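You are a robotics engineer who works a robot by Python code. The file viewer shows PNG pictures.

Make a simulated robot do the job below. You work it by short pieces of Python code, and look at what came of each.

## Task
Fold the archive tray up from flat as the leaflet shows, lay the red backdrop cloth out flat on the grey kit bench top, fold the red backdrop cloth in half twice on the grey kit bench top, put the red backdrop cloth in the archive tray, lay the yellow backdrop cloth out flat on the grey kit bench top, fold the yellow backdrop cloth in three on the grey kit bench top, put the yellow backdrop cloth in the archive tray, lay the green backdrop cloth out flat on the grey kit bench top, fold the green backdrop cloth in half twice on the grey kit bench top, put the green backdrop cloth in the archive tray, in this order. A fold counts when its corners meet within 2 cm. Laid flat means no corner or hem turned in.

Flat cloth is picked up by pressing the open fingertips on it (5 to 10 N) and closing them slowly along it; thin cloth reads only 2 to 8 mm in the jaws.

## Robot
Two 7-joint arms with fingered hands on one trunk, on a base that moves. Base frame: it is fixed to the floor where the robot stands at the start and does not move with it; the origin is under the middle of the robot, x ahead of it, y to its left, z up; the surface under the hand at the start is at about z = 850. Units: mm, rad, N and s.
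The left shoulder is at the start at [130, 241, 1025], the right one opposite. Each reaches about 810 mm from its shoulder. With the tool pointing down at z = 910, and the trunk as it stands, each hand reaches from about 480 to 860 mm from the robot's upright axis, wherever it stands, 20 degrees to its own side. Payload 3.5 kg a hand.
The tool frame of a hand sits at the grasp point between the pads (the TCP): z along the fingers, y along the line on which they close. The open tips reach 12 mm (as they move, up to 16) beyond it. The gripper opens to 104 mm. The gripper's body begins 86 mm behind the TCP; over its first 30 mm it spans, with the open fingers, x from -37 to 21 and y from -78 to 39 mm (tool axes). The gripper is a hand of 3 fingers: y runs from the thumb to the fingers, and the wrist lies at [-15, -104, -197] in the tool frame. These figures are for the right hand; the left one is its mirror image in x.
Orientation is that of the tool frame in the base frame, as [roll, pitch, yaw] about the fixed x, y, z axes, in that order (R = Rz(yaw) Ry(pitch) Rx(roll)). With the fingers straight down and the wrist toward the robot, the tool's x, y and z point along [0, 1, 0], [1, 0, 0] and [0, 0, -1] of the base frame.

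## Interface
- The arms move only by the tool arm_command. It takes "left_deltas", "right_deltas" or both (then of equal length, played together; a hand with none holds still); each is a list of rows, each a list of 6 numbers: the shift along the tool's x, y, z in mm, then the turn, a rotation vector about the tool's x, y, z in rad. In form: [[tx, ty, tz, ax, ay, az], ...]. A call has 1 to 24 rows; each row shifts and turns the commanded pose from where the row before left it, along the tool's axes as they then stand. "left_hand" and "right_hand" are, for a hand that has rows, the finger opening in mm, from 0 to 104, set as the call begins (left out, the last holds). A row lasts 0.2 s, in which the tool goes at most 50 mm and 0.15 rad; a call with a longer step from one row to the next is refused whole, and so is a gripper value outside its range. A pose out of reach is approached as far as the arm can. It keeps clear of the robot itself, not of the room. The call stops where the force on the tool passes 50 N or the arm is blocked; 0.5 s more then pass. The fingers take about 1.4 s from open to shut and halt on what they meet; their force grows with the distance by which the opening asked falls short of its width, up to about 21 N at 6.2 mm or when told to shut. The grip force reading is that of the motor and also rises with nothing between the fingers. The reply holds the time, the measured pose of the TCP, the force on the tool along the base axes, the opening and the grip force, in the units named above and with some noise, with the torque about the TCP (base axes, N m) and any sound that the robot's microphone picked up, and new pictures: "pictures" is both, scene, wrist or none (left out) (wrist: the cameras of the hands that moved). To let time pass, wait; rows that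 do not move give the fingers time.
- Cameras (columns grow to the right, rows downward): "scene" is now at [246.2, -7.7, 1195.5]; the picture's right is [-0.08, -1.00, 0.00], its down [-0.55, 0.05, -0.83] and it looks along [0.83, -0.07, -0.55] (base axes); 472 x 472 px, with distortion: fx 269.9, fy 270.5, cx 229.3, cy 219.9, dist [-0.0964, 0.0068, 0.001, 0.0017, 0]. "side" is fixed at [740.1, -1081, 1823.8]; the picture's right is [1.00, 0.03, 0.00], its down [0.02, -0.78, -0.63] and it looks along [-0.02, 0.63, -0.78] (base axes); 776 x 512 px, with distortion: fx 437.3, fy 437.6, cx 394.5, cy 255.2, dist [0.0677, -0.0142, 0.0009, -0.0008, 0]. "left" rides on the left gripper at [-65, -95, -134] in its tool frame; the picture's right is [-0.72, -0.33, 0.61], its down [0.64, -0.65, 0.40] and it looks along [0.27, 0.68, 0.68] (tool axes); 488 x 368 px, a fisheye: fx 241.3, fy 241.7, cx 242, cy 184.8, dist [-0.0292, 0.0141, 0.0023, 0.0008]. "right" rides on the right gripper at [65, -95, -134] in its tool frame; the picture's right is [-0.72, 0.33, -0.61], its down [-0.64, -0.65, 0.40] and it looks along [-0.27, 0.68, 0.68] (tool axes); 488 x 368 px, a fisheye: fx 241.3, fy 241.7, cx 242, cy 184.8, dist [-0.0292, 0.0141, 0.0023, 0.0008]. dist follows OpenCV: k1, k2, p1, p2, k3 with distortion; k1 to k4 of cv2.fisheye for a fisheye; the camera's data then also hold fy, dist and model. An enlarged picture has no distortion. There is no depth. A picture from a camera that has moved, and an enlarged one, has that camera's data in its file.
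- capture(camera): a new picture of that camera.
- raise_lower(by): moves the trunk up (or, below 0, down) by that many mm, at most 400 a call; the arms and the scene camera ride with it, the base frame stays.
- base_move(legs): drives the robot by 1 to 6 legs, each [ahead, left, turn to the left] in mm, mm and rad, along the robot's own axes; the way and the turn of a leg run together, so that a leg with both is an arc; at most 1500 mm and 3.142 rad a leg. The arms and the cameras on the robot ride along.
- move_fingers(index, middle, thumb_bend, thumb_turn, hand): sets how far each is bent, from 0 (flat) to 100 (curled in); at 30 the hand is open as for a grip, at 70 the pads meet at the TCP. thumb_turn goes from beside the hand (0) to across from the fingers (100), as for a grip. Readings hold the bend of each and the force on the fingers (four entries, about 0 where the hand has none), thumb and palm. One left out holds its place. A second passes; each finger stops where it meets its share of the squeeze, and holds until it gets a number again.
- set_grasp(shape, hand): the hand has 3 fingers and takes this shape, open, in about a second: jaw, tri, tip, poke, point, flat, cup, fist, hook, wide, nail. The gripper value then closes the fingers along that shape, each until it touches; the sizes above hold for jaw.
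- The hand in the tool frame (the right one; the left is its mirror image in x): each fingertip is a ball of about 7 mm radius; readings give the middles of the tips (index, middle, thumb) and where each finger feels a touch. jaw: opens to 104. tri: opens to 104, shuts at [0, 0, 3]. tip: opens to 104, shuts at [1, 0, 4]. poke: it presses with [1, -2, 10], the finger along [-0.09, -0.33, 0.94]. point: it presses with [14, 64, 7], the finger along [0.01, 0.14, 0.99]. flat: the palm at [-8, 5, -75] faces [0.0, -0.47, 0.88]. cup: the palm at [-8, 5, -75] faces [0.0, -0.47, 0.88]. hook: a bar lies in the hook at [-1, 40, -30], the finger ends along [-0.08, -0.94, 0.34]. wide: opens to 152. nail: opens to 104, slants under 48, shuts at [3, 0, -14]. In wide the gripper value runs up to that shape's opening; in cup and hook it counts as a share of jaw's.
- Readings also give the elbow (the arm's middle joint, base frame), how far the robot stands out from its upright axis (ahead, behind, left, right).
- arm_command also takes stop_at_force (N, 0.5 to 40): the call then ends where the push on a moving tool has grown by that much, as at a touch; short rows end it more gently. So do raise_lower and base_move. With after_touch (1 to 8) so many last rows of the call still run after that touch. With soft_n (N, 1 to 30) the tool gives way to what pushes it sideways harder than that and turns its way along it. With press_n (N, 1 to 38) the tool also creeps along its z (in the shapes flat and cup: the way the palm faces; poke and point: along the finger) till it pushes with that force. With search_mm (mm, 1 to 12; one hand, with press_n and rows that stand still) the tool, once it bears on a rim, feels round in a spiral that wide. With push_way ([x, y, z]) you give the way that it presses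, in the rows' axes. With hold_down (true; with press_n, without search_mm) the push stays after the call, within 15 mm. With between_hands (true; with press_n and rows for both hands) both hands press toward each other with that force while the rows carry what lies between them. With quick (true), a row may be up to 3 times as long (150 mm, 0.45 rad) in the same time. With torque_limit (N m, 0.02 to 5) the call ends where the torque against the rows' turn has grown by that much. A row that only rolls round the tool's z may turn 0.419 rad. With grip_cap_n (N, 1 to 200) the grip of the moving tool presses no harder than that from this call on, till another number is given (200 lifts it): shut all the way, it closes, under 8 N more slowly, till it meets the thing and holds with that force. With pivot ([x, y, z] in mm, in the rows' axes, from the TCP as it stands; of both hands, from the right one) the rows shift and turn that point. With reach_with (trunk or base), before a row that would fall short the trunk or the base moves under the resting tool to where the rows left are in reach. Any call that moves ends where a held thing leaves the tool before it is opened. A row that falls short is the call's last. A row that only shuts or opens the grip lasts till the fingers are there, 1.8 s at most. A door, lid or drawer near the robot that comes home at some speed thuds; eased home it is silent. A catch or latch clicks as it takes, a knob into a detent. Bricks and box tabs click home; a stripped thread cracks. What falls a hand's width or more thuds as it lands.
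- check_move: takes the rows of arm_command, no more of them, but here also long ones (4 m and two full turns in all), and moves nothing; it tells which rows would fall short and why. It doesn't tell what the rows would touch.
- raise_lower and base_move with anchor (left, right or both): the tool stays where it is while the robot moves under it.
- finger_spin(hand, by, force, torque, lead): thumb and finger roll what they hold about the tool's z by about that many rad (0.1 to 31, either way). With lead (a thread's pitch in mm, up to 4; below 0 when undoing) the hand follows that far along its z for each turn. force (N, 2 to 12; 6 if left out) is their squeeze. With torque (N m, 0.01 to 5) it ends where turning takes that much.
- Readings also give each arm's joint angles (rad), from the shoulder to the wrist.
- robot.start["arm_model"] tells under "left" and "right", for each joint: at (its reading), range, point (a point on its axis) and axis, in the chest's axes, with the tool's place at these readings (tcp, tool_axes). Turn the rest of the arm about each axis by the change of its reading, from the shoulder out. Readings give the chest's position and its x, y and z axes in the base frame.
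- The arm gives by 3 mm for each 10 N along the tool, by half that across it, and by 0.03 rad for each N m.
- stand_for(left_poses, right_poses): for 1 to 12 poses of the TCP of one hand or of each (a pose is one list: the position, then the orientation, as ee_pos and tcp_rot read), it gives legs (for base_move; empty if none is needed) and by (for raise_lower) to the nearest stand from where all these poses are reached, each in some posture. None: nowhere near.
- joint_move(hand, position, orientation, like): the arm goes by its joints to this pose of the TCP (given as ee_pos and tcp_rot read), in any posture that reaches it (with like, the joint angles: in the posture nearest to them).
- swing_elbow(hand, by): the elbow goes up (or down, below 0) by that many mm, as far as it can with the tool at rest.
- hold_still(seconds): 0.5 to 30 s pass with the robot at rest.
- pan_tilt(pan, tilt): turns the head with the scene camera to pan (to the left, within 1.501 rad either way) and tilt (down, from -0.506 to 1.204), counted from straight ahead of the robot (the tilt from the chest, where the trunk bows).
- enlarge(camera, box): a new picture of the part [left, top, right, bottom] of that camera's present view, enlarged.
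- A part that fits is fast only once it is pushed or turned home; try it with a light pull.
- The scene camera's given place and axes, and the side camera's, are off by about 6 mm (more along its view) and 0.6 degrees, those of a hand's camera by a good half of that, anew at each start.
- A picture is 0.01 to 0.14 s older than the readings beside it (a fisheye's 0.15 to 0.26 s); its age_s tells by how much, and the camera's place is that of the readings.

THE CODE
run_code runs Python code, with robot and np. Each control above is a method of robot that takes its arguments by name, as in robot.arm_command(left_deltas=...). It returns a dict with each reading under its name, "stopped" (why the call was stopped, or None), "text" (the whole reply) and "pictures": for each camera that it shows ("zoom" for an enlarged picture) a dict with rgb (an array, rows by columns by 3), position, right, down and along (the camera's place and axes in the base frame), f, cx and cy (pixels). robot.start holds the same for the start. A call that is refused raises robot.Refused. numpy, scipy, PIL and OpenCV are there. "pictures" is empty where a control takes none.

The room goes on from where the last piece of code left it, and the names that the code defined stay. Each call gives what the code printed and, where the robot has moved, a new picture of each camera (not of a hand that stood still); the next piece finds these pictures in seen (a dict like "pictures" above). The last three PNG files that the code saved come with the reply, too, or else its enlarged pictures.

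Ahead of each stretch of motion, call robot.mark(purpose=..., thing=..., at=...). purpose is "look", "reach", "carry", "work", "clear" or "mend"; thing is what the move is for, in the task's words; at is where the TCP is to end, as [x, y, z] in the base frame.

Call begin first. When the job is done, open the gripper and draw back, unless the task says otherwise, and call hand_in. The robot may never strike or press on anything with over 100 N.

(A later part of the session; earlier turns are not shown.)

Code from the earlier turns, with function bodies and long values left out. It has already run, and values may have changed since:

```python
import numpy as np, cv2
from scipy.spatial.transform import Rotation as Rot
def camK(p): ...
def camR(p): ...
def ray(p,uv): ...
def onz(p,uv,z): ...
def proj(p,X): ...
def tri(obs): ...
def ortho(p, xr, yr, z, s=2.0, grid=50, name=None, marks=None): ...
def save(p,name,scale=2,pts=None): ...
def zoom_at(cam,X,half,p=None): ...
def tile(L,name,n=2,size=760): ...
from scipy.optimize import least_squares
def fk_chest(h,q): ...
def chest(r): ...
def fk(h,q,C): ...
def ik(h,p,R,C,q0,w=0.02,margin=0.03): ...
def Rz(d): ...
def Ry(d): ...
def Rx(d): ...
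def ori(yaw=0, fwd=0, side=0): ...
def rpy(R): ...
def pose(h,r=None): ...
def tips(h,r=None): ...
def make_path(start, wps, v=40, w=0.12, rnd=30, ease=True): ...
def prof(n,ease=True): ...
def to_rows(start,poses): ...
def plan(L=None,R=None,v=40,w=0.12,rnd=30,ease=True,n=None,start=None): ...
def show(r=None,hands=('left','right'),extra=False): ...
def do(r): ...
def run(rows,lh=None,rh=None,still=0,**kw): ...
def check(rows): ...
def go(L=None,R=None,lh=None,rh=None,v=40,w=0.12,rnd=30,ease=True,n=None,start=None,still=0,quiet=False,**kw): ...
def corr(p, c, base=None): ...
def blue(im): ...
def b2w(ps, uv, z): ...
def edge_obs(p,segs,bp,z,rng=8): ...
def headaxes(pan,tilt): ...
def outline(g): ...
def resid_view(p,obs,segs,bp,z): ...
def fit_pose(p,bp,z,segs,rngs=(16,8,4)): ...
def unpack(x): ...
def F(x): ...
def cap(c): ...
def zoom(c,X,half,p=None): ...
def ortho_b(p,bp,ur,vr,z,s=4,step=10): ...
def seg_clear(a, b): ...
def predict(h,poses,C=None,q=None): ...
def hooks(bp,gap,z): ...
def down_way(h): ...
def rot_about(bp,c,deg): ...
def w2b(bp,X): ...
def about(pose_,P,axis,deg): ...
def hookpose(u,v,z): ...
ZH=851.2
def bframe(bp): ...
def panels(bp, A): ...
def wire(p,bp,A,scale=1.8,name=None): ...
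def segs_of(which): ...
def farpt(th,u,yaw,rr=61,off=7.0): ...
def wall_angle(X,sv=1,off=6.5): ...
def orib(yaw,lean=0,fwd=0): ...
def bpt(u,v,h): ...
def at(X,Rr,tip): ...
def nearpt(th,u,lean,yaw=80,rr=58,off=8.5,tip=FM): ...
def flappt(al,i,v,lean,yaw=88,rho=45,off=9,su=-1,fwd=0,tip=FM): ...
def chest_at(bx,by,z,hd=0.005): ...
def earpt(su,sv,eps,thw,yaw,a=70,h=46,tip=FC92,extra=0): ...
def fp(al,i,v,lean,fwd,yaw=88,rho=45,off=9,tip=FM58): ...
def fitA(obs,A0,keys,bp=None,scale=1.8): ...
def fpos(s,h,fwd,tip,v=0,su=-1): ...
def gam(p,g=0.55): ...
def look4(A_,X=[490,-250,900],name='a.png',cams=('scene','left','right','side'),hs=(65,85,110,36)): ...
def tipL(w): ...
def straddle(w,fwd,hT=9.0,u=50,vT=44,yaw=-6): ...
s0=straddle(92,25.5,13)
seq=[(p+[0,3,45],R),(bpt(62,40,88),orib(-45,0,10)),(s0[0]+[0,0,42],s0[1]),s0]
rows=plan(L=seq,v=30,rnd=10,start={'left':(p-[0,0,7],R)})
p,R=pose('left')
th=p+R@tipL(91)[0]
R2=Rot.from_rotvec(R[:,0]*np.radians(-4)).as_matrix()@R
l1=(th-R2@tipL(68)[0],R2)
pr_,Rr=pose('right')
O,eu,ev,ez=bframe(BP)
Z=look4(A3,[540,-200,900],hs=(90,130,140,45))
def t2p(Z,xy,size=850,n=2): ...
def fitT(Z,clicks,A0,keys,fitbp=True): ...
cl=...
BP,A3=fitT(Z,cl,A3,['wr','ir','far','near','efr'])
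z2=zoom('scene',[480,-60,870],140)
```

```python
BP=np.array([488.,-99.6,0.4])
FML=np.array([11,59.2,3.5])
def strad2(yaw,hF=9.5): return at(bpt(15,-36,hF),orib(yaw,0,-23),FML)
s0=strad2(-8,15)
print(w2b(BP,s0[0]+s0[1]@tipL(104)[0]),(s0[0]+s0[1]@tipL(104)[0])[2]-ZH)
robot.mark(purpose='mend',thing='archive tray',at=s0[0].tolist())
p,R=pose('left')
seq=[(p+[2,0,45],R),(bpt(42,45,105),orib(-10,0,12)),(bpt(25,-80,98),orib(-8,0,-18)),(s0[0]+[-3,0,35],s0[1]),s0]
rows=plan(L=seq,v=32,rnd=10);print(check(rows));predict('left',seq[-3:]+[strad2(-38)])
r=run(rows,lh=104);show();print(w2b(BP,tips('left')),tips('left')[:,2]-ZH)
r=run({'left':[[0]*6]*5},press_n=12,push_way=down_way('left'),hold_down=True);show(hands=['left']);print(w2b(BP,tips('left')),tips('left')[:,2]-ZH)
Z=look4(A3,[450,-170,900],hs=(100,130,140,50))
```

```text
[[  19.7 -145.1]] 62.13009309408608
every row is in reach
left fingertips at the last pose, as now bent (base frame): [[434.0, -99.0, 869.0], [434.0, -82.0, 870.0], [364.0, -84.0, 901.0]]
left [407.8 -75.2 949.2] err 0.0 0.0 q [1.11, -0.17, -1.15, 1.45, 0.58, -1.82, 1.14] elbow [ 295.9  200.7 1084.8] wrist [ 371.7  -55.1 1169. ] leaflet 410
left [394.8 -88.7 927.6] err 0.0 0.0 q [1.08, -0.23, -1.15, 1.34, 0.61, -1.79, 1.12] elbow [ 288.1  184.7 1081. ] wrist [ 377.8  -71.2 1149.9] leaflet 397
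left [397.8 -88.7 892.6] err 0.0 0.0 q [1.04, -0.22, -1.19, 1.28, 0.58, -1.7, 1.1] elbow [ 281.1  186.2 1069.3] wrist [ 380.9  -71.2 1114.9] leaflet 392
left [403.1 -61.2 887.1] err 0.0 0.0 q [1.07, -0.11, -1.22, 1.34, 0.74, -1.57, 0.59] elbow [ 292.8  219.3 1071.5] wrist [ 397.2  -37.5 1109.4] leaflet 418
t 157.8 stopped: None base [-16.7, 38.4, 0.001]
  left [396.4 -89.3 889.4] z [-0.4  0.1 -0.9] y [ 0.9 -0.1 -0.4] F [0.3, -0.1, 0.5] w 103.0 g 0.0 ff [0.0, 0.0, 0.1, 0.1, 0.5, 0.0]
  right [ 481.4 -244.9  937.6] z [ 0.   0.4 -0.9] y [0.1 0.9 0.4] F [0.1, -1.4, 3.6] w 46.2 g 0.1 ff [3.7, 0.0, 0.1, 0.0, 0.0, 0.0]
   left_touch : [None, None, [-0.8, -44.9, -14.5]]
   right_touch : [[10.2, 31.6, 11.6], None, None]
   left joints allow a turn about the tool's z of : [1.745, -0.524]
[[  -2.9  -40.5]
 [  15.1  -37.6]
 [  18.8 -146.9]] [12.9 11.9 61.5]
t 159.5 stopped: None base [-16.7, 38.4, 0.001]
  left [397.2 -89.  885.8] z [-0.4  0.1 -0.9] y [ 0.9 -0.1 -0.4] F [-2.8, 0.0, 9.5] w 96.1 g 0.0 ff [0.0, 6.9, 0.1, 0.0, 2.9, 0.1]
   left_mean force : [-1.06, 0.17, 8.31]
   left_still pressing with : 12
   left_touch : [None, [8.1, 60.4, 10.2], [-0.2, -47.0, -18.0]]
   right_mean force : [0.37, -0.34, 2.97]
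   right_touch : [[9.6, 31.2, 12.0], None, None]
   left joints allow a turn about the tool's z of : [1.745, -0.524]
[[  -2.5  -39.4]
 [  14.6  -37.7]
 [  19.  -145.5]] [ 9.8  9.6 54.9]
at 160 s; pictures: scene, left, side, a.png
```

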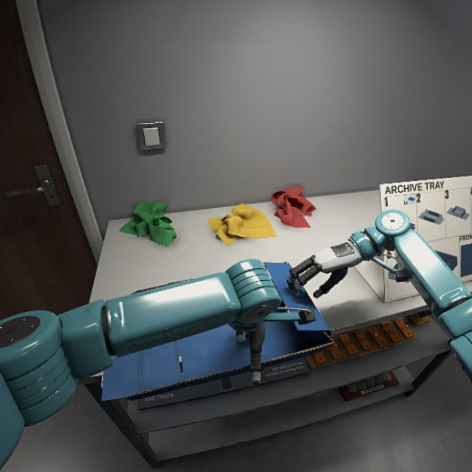

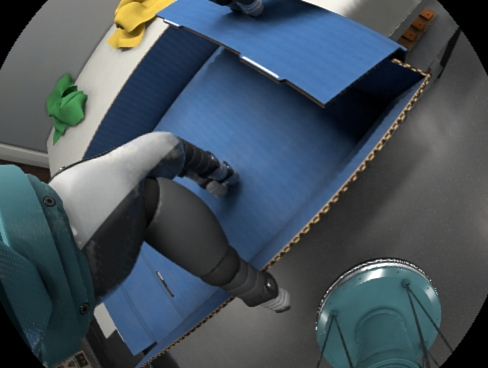

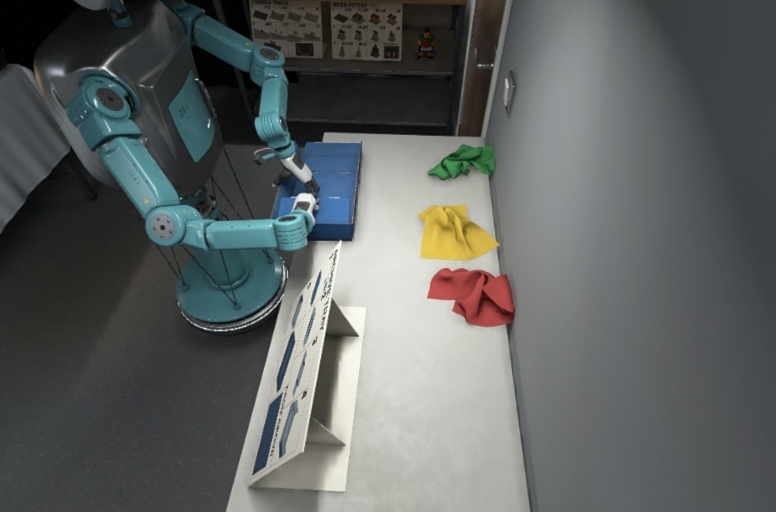

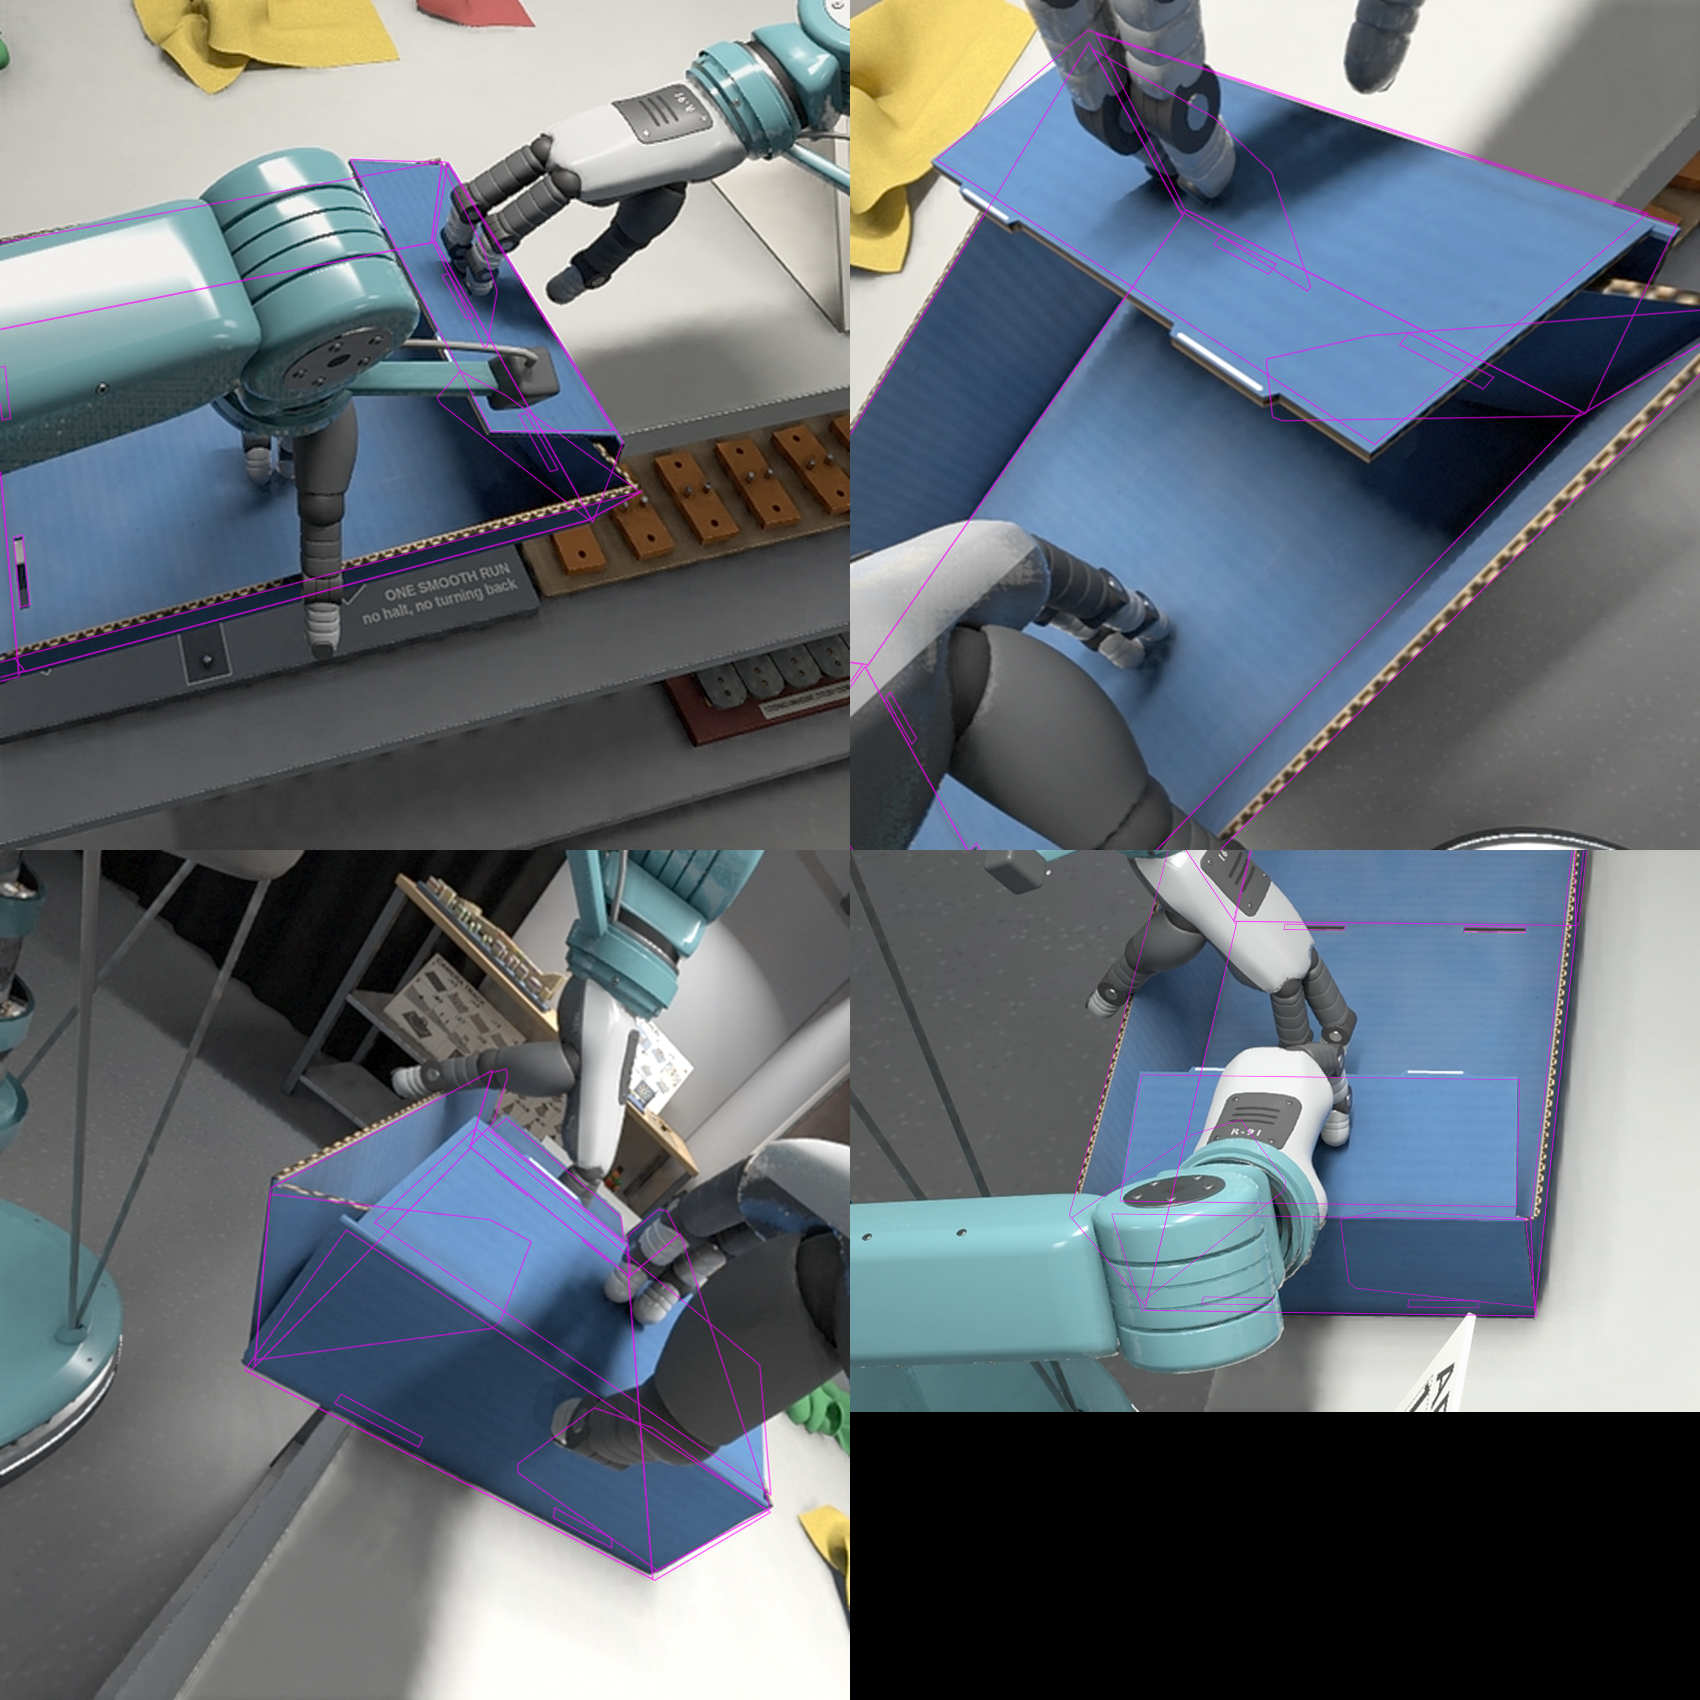

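```python
p,R=pose('left');f=tips('left')[1]
seq=[about((p,R),f,[0,0,1],-a_) for a_ in (9,18,27)]
robot.mark(purpose='mend',thing='archive tray',at=seq[-1][0].tolist())
r=go(L=seq,v=8,w=0.06,rnd=1,press_n=12,push_way=down_way('left'),hold_down=True);show(hands=['right']);print(w2b(BP,tips('left')),tips('left')[:,2]-ZH)
A3.update(near=86,enr=94);Z=look4(A3,[450,-190,900],hs=(100,130,140,50))
```

```text
t 162.6 stopped: None base [-16.7, 38.4, 0.001]
  left [401.6 -64.8 886.1] z [-0.3  0.2 -0.9] y [ 0.8 -0.5 -0.4] F [-4.1, 2.4, 11.8] w 103.4 g 0.1 ff [0.0, 11.4, 0.0, 0.0, 1.3, 0.0]
   left_still pressing with : 12
   left_touch : [None, [9.0, 62.4, 10.6], [0.3, -42.6, -23.1]]
   right_touch : [[10.3, 32.3, 11.9], [-6.9, 27.6, 11.7], None]
   left joints allow a turn about the tool's z of : [1.222, -0.873]
t 162.6 stopped: None base [-16.7, 38.4, 0.001]
  right [ 482.3 -244.7  939.7] z [ 0.   0.4 -0.9] y [0.1 0.9 0.4] F [-0.2, -1.1, 2.3] w 45.7 g 0.1 ff [1.4, 1.3, 0.0, 0.1, 0.0, 0.0]
   left_still pressing with : 12
   left_touch : [None, [9.0, 62.4, 10.6], [0.3, -42.6, -23.1]]
   right_touch : [[10.3, 32.3, 11.9], [-6.9, 27.6, 11.7], None]
   left joints allow a turn about the tool's z of : [1.222, -0.873]
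[[  -0.2  -46.2]
 [  13.7  -36.1]
 [  67.2 -131.8]] [10.8  9.2 54.5]
at 163 s; pictures: scene, left, side, a.png
```

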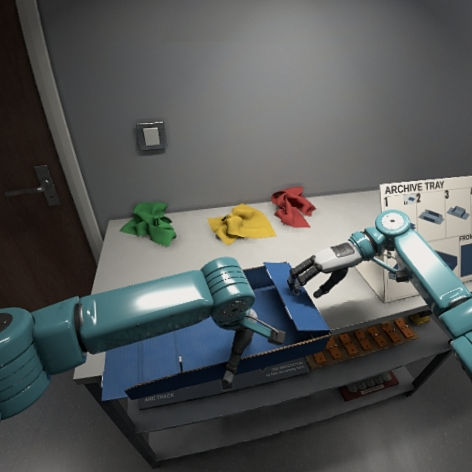

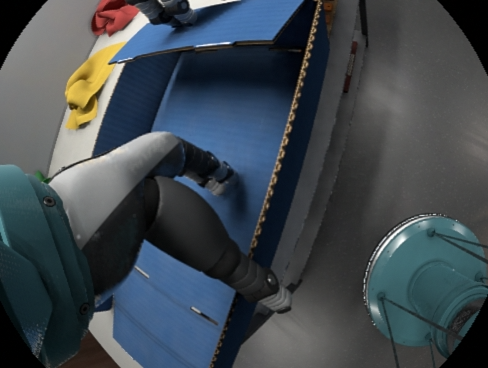

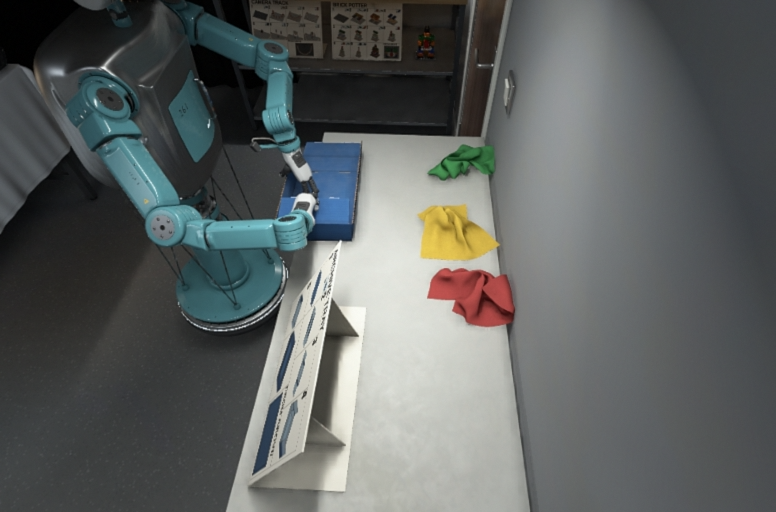

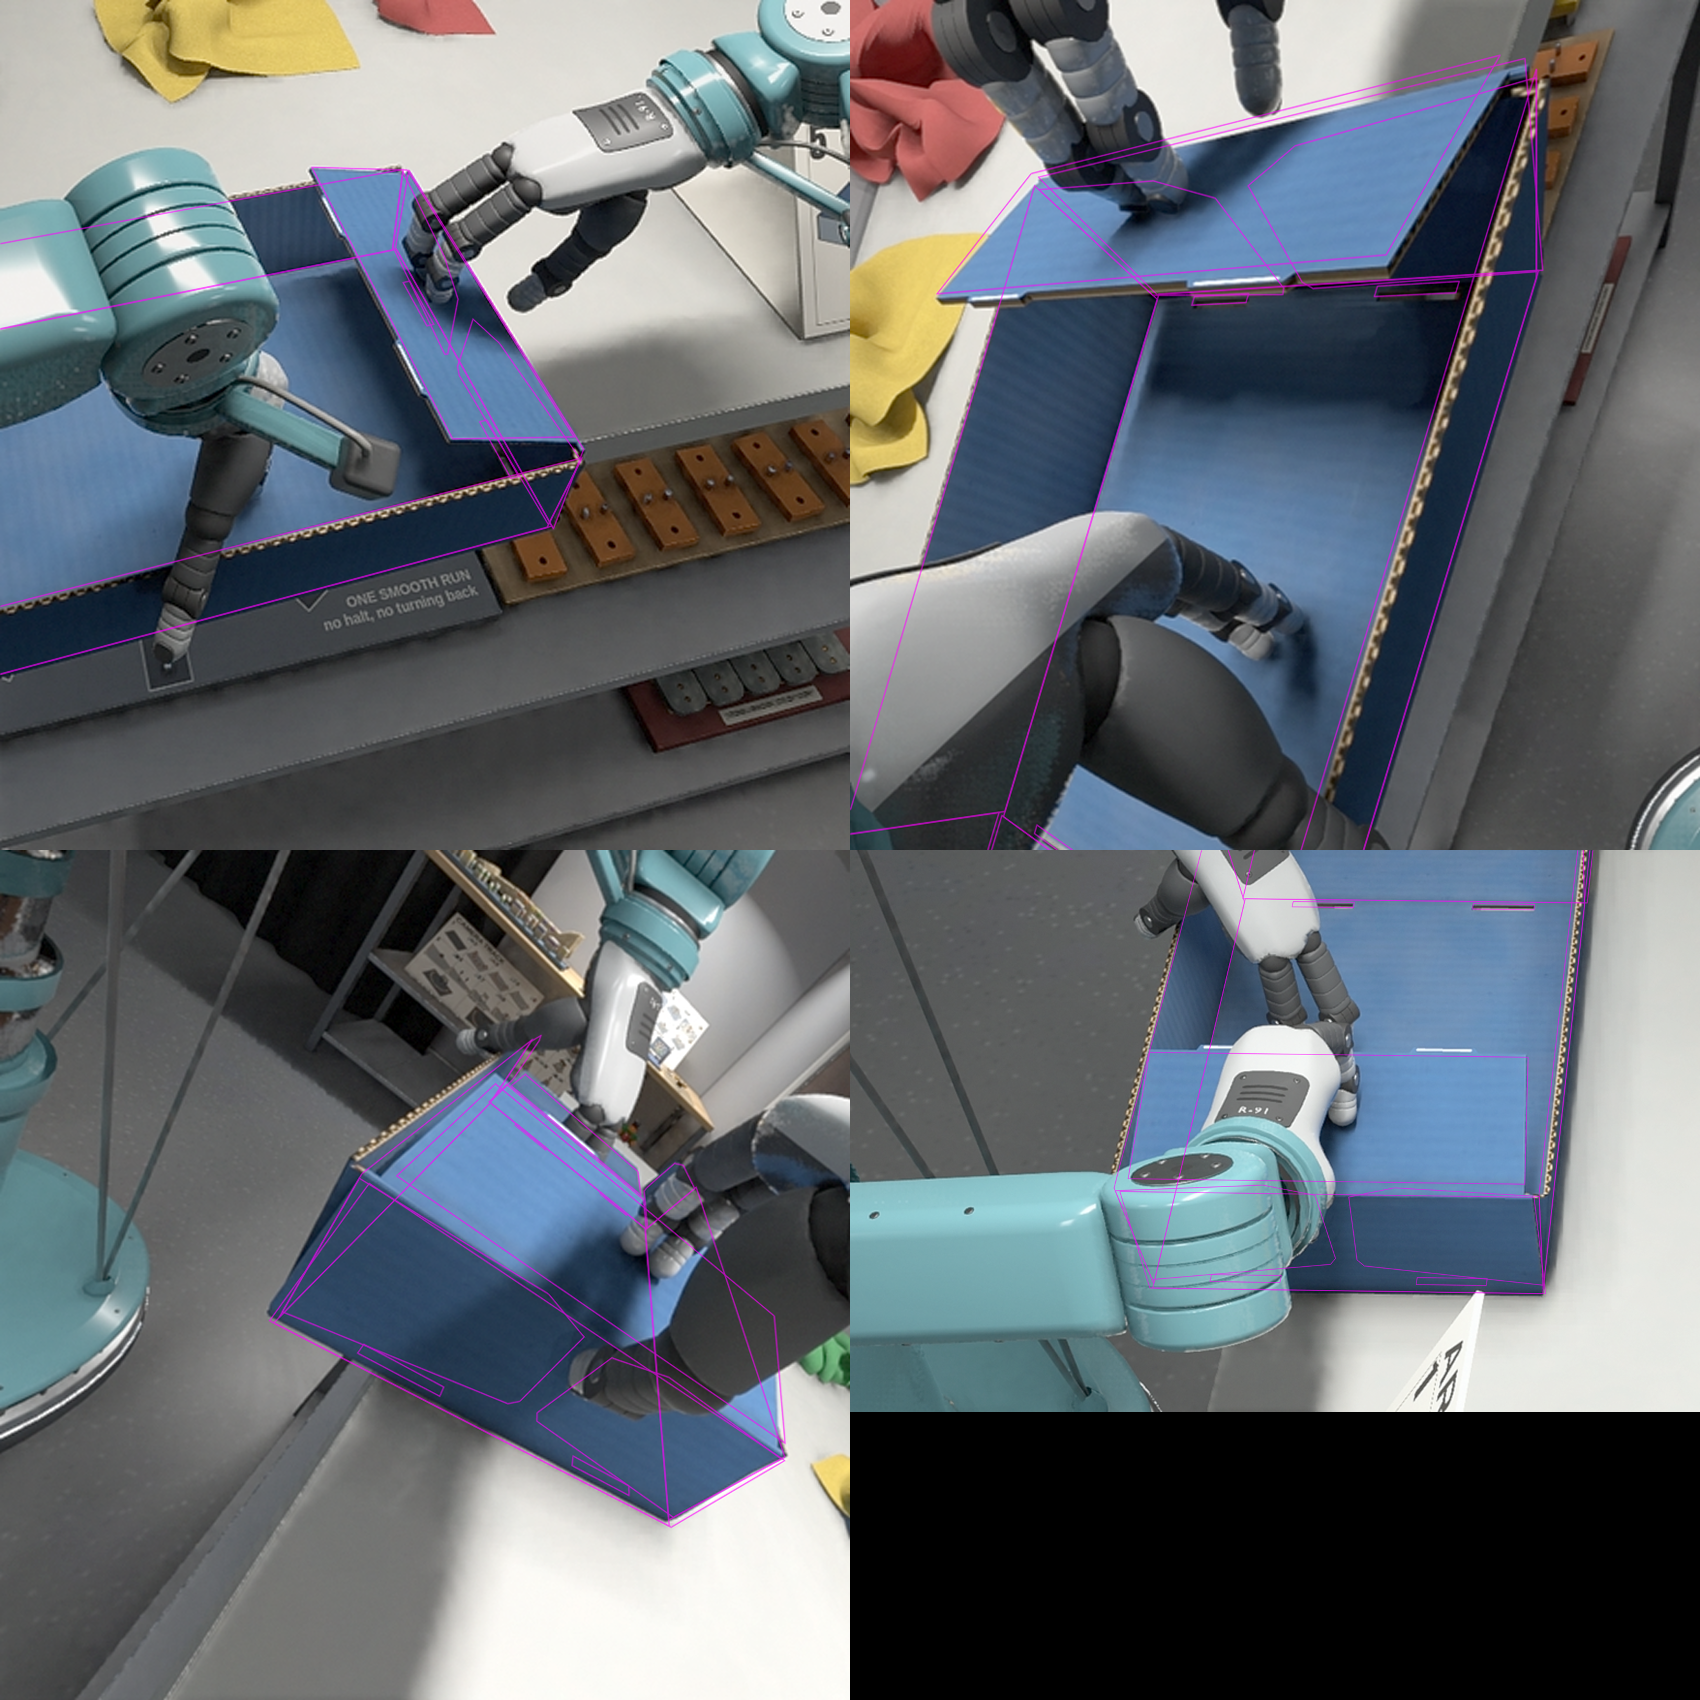

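```python
def tipR(w): return np.array([0,-(w/2+7.3),2.6]),np.array([-2.7,w/2+7.0,3.7])
robot.mark(purpose='work',thing='archive tray',at=bpt(-150,0,28).tolist())
F52=tipR(52)[1]
seq=[fpos(47,90,23,F52,-4),fpos(54,73,14,F52,-2),fpos(56,58,6,F52),fpos(56.5,46,0,F52)]
r=go(R=seq,rh=52,v=9,w=0.07,rnd=3);print(w2b(BP,tips('right')),tips('right')[:,2]-ZH)
A3.update(ir=130,efr=90,enr=90);Z=look4(A3,[480,-230,890],hs=(70,110,120,40))
```

```text
t 165.0 stopped: None base [-16.7, 38.4, 0.001]
  right [ 484.6 -229.2  901.2] z [ 0.  0. -1.] y [-0.  1.  0.] F [0.0, 0.4, 2.8] w 52.4 g 0.0 ff [0.2, 2.9, 0.0, 0.0, 0.0, 0.0]
   left_still pressing with : 12
   left_touch : [None, [9.3, 61.6, 10.9], None]
   right_touch : [None, [-12.3, 33.1, 11.4], None]
   right joints allow a turn about the tool's z of : [2.967, -1.92]
[[ -96.2  -10.6]
 [ -94.8    5.6]
 [-164.2   -4.5]] [46.5 46.2 45.8]
at 165 s; pictures: scene, right, left, side, a.png
```

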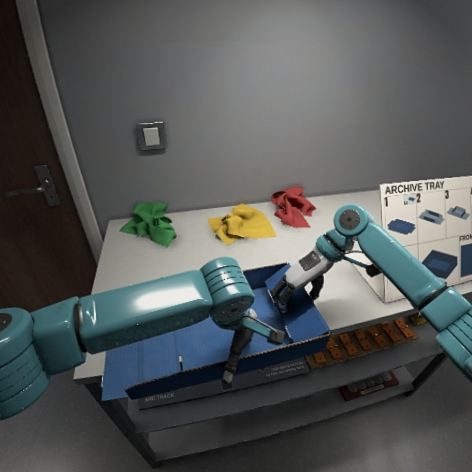

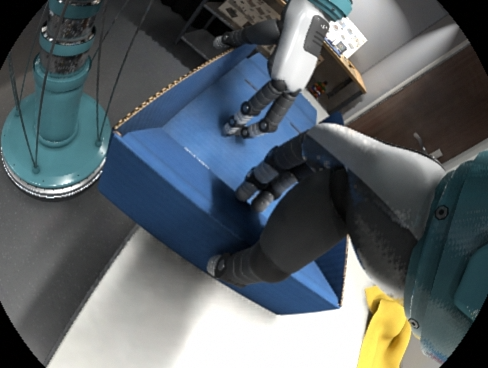

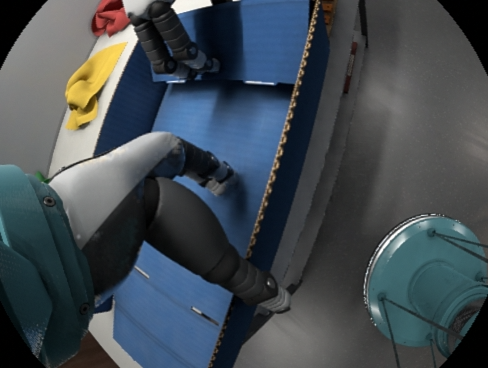

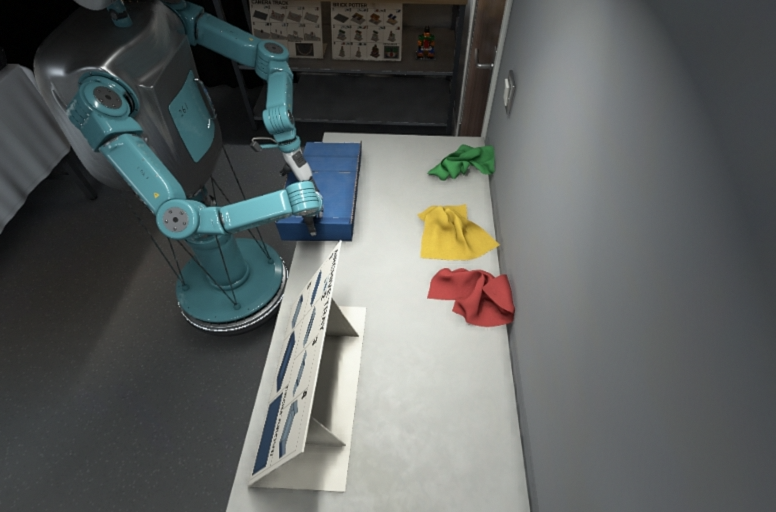

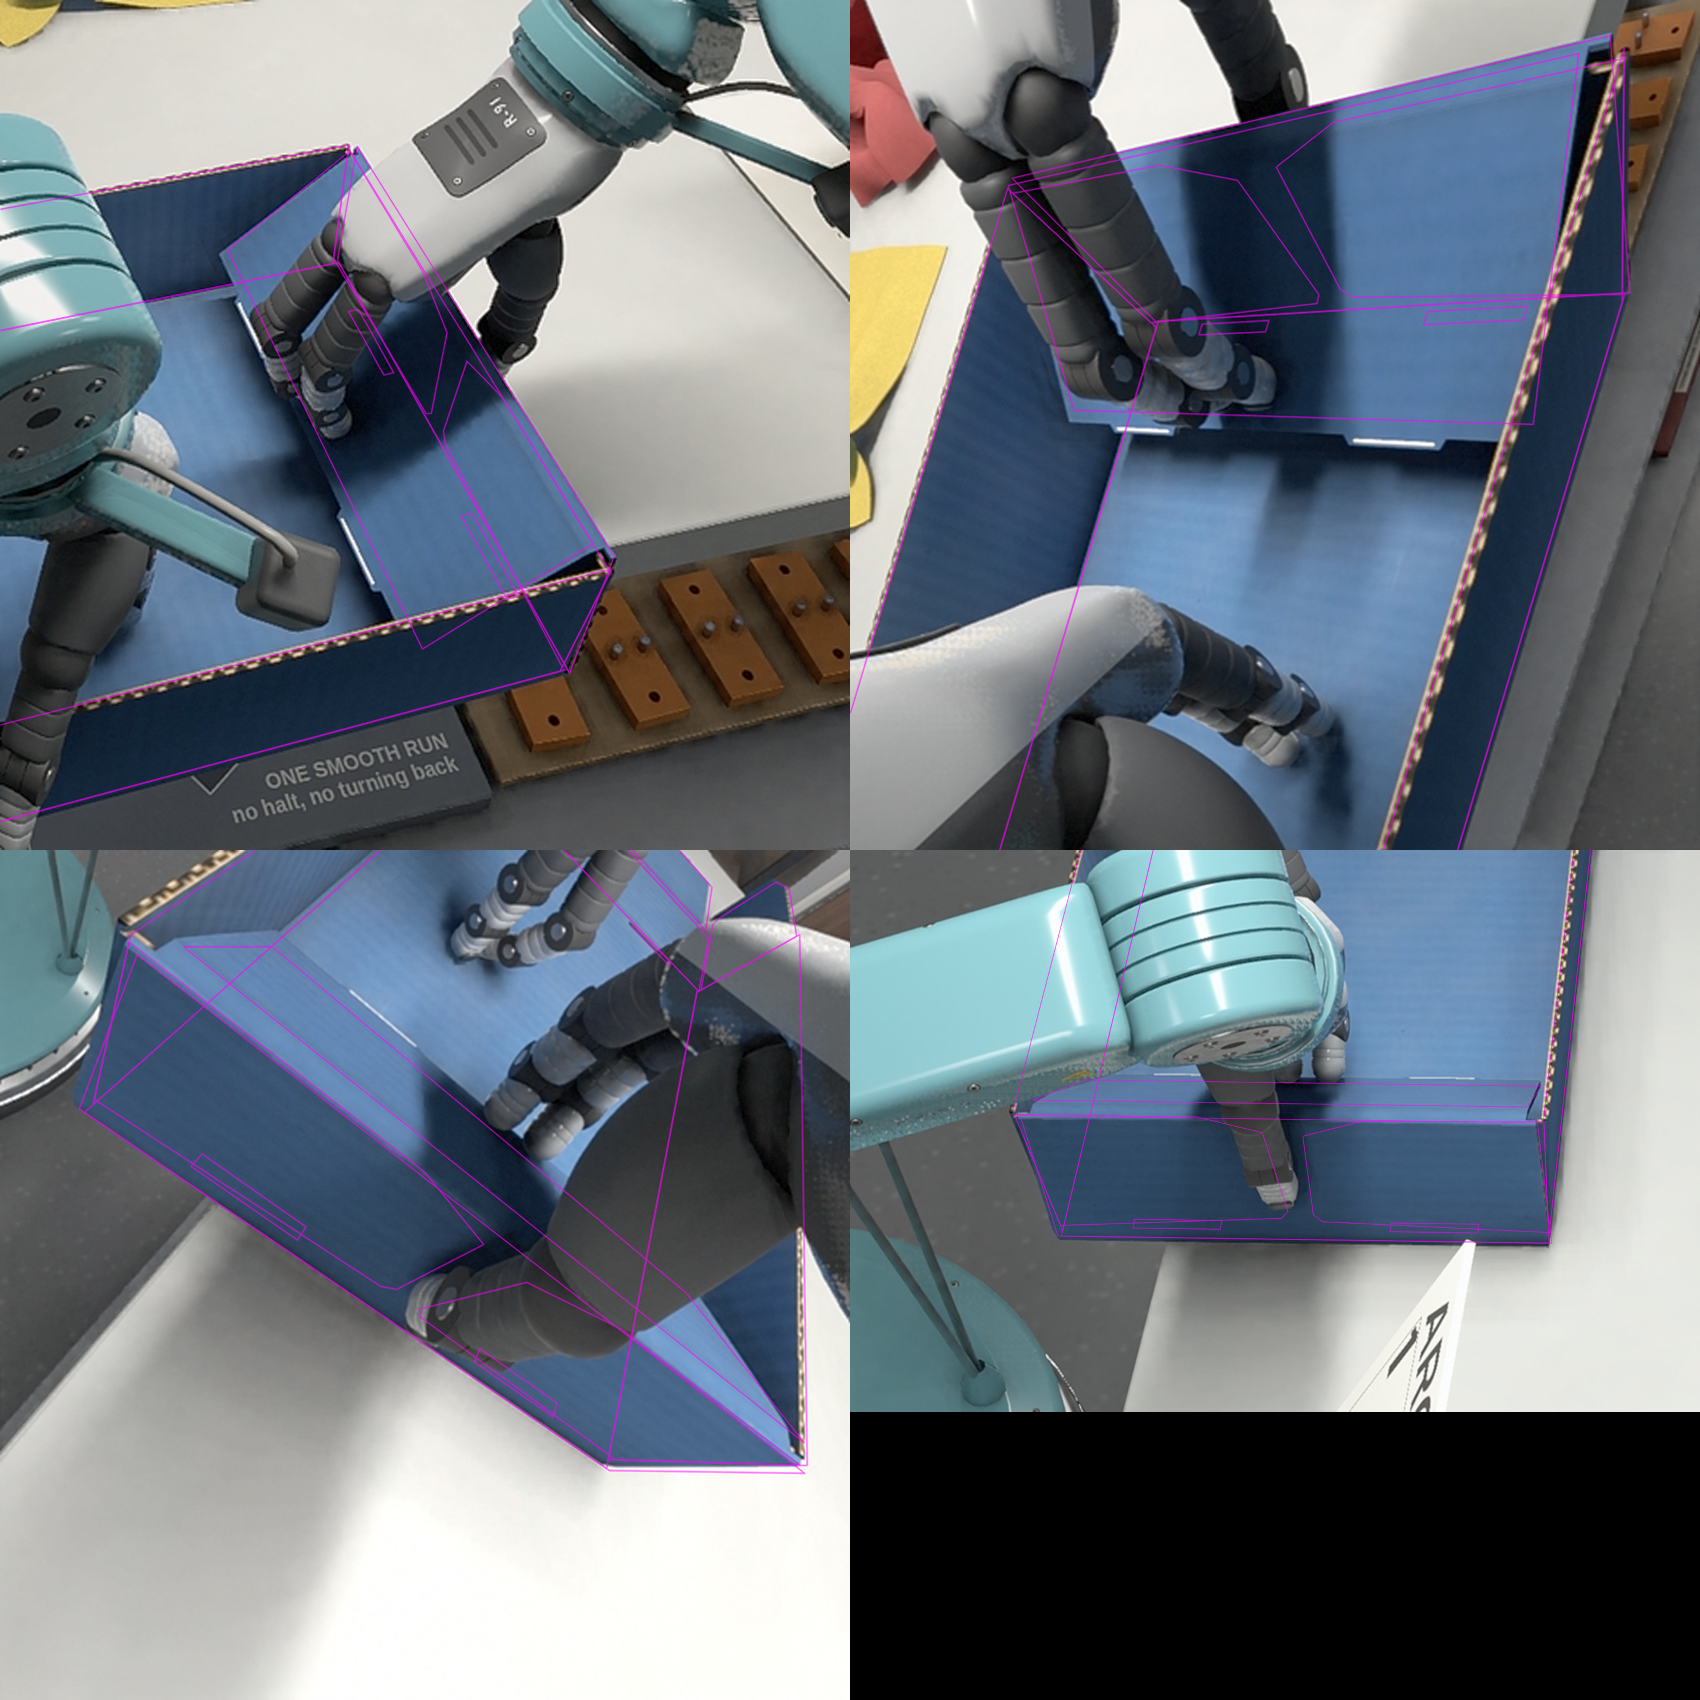

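```python
def pinchpose(w,h,su=-1,sT=-10.0): return (bpt(su*(153-(sT+w/2+7.3)),0,h+3.5),orib(-su*90))
for w,h in ((39,36),(26,29),(14,25)):
    r=go(R=[pinchpose(w,h)],rh=w,n=2,ease=False);print(w2b(BP,tips('right')).ravel(),tips('right')[:,2]-ZH)
    if r['stopped']: break
A3.update(ir=175);Z=look4(A3,[480,-240,890],hs=(60,90,120,40))
```

```text
t 165.9 stopped: None base [-16.7, 38.4, 0.001]
  right [ 488.3 -234.3  888.5] z [-0.  0. -1.] y [-0.  1.  0.] F [-0.5, 3.1, 1.0] w 45.5 g 5.1 ff [2.5, 0.8, 0.0, 0.0, 1.0, 0.0]
   left_still pressing with : 12
   left_touch : [None, [9.5, 62.1, 12.0], None]
   right_touch : [[5.8, 26.6, 6.8], [-12.9, 28.6, 8.4], [0.2, -18.7, 3.5]]
   right joints allow a turn about the tool's z of : [3.316, -1.745]
[-104.9   -6.8 -102.7   10.  -160.5   -0.3] [33.3 33.5 35.3]
t 167.2 stopped: None base [-16.7, 38.4, 0.001]
  right [ 491.5 -244.3  884.5] z [-0. -0. -1.] y [-0.  1. -0.] F [0.0, 1.8, 0.7] w 36.0 g 5.0 ff [2.6, 0.6, 0.1, 0.1, 0.3, 0.0]
   left_still pressing with : 12
   left_touch : [None, [10.1, 63.8, 10.6], None]
   right_touch : [[6.5, 20.6, 6.4], [-11.4, 21.1, 5.4], None]
   right joints allow a turn about the tool's z of : [3.316, -1.745]
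[-118.5   -3.5 -117.7   13.5 -164.6    1.8] [29.6 29.1 31.4]
t 168.5 stopped: None base [-16.7, 38.4, 0.001]
  right [ 489.5 -247.4  881.2] z [ 0. -0. -1.] y [-0.  1. -0.] F [2.7, 4.5, 4.7] w 26.9 g 14.1 ff [8.2, 3.0, 0.0, 0.0, 6.6, 0.0]
   left_still pressing with : 12
   left_touch : [None, [9.5, 63.5, 11.6], None]
   right_touch : [[6.2, 17.5, 5.1], [-11.6, 15.8, 5.7], [0.3, -8.8, 1.8]]
   right joints allow a turn about the tool's z of : [3.491, -1.745]
[-126.9   -5.8 -127.5   10.8 -162.4   -0.2] [26.  26.7 27.5]
at 169 s; pictures: scene, right, left, side, a.png
```

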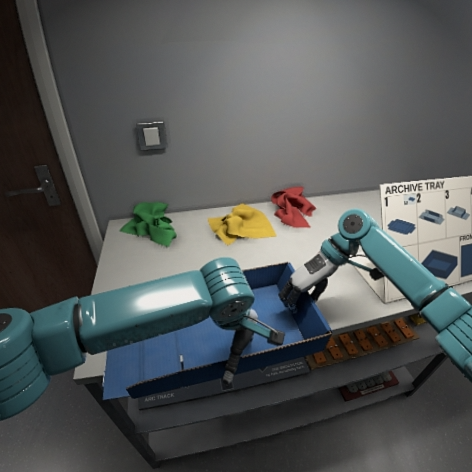

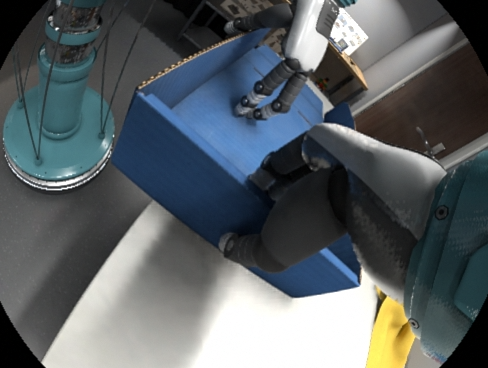

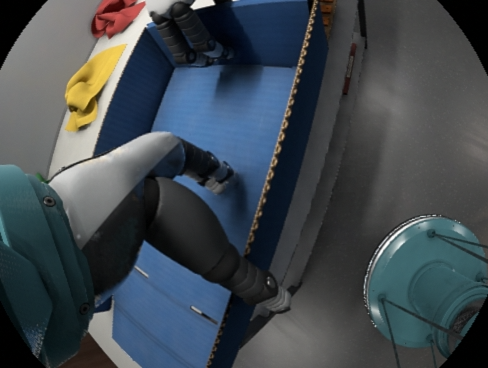

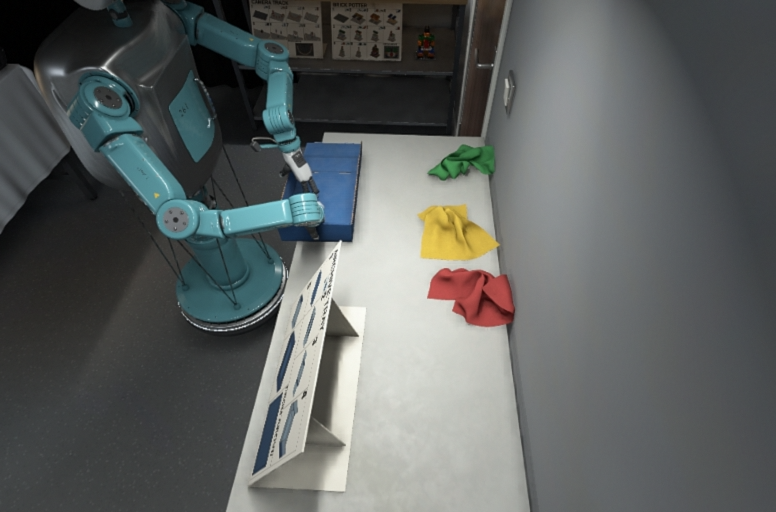

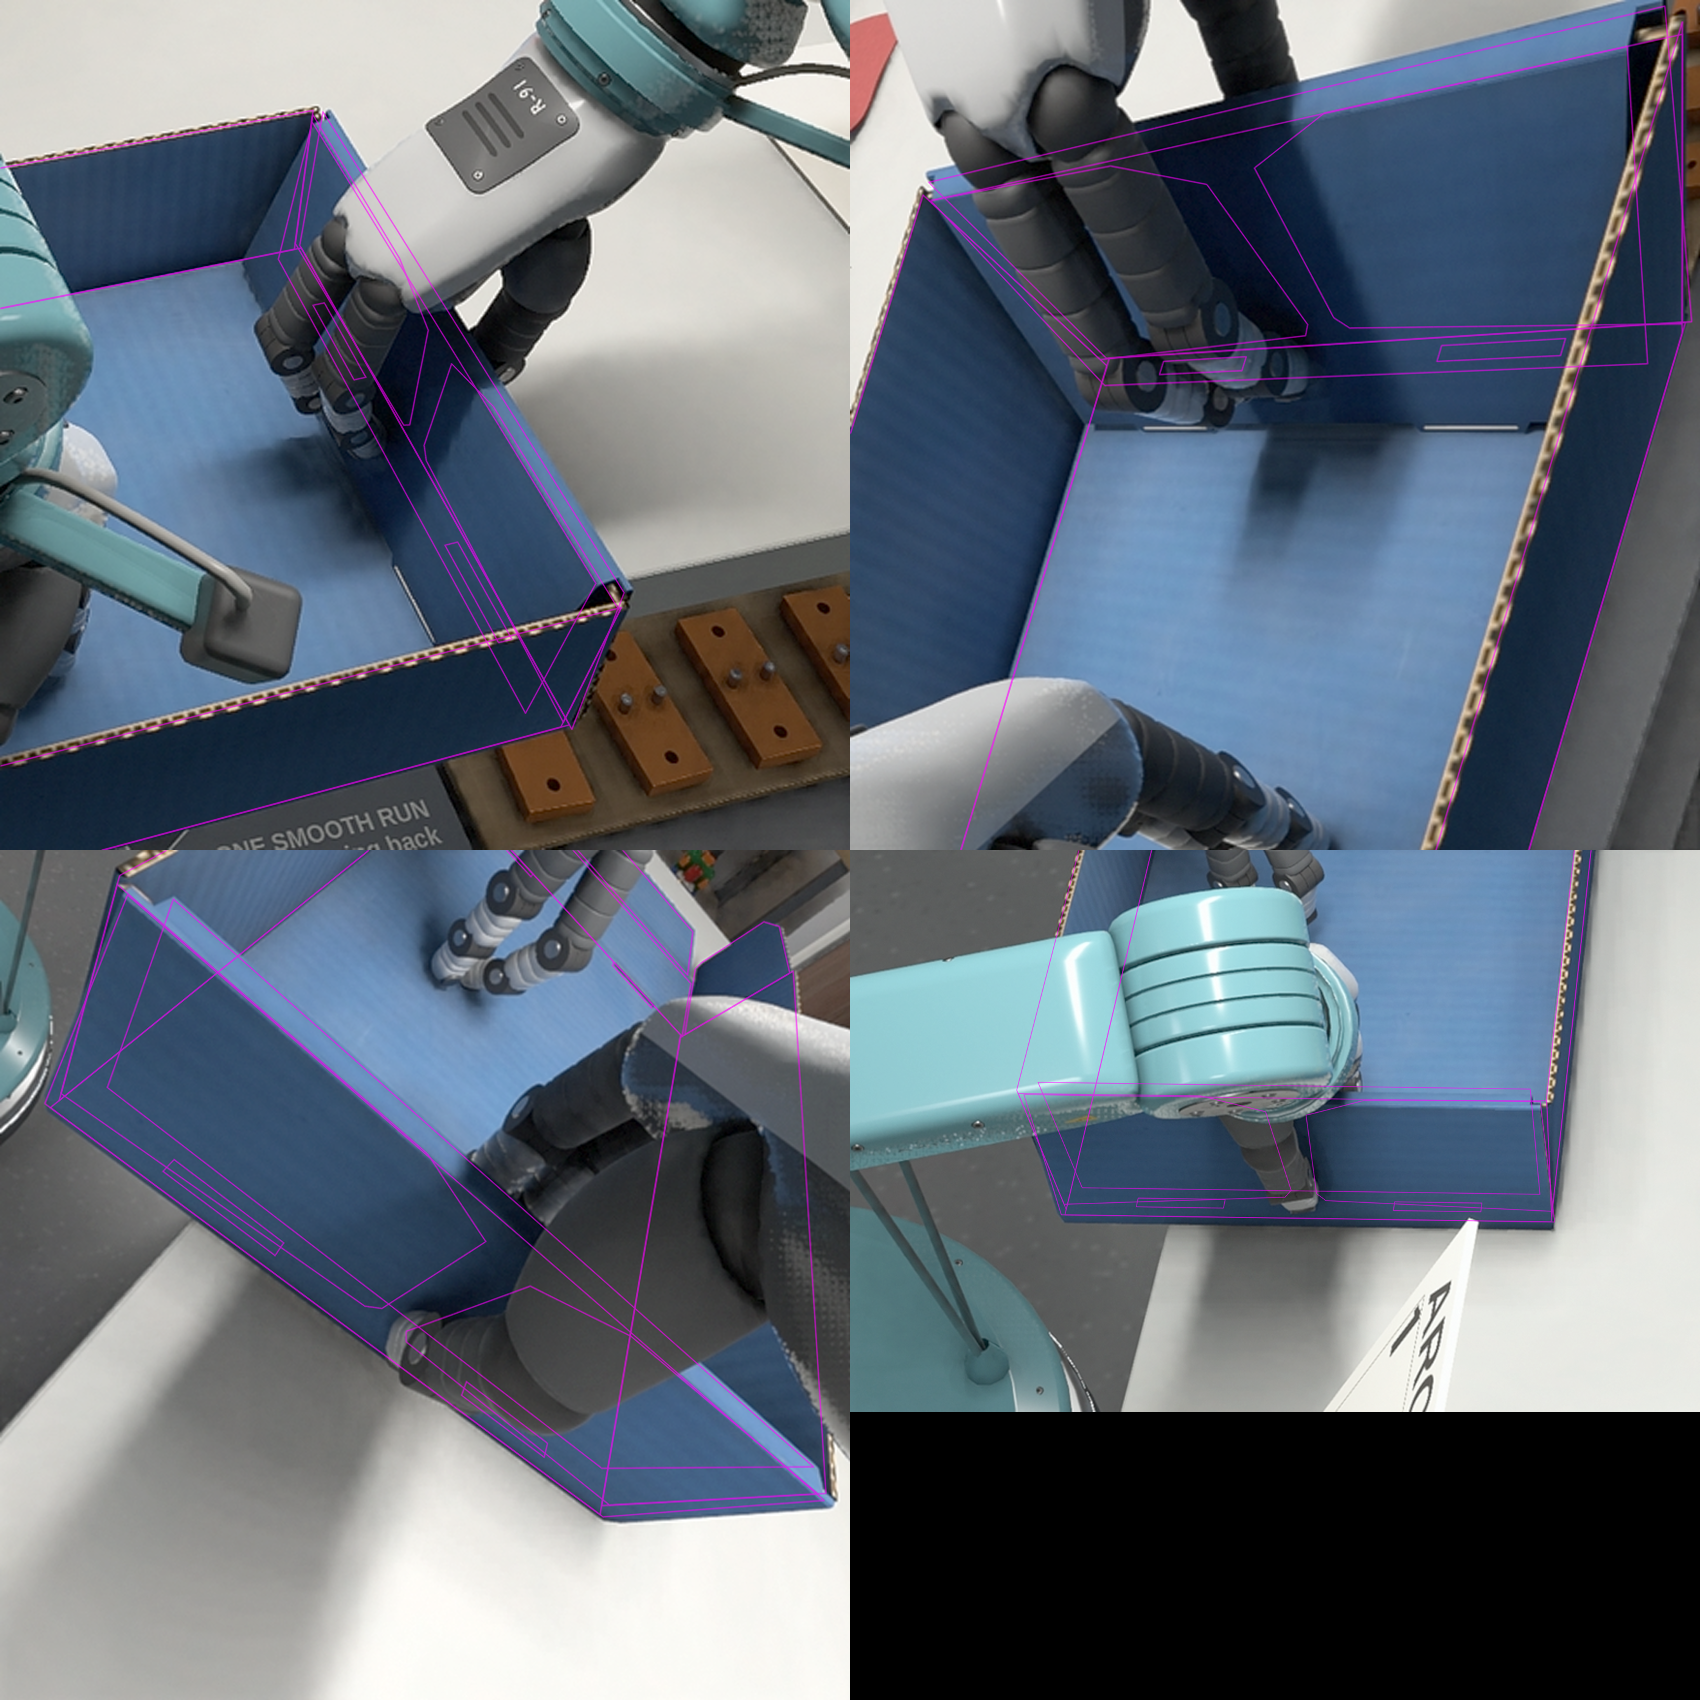

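```python
p,R=pose('right');O,eu,ev,ez=bframe(BP)
r=go(R=[(p-3*eu+[0,0,2.5],R)],rh=0,n=2,ease=False,still=4);print(w2b(BP,tips('right')).ravel(),tips('right')[:,2]-ZH)
A3.update(ir=180);Z=[zoom('scene',[488,-245,880],55),zoom('left',[488,-245,870],70)];tile([gam(z,0.7) for z in Z],'a.png',2,850)
```

```text
t 169.9 stopped: None base [-16.7, 38.4, 0.001]
  right [ 488.6 -250.5  882.3] z [ 0. -0. -1.] y [-0.  1. -0.] F [-0.2, 6.8, 0.3] w 23.9 g 20.7 ff [13.3, 6.0, 0.0, 0.0, 13.7, 0.0]
   left_mean force : [-0.45, -2.68, 11.02]
   left_still pressing with : 12
   left_touch : [None, [11.7, 61.8, 10.7], None]
   right_mean force : [0.93, 6.17, 0.63]
   right_touch : [[5.8, 16.0, 4.9], [-11.6, 15.7, 5.2], [-1.0, -8.6, 1.1]]
   right joints allow a turn about the tool's z of : [3.491, -1.745]
[-131.6   -6.3 -131.2   10.5 -164.6    0.2] [27.2 27.8 29.3]
at 170 s; pictures: scene, side, a.png
```

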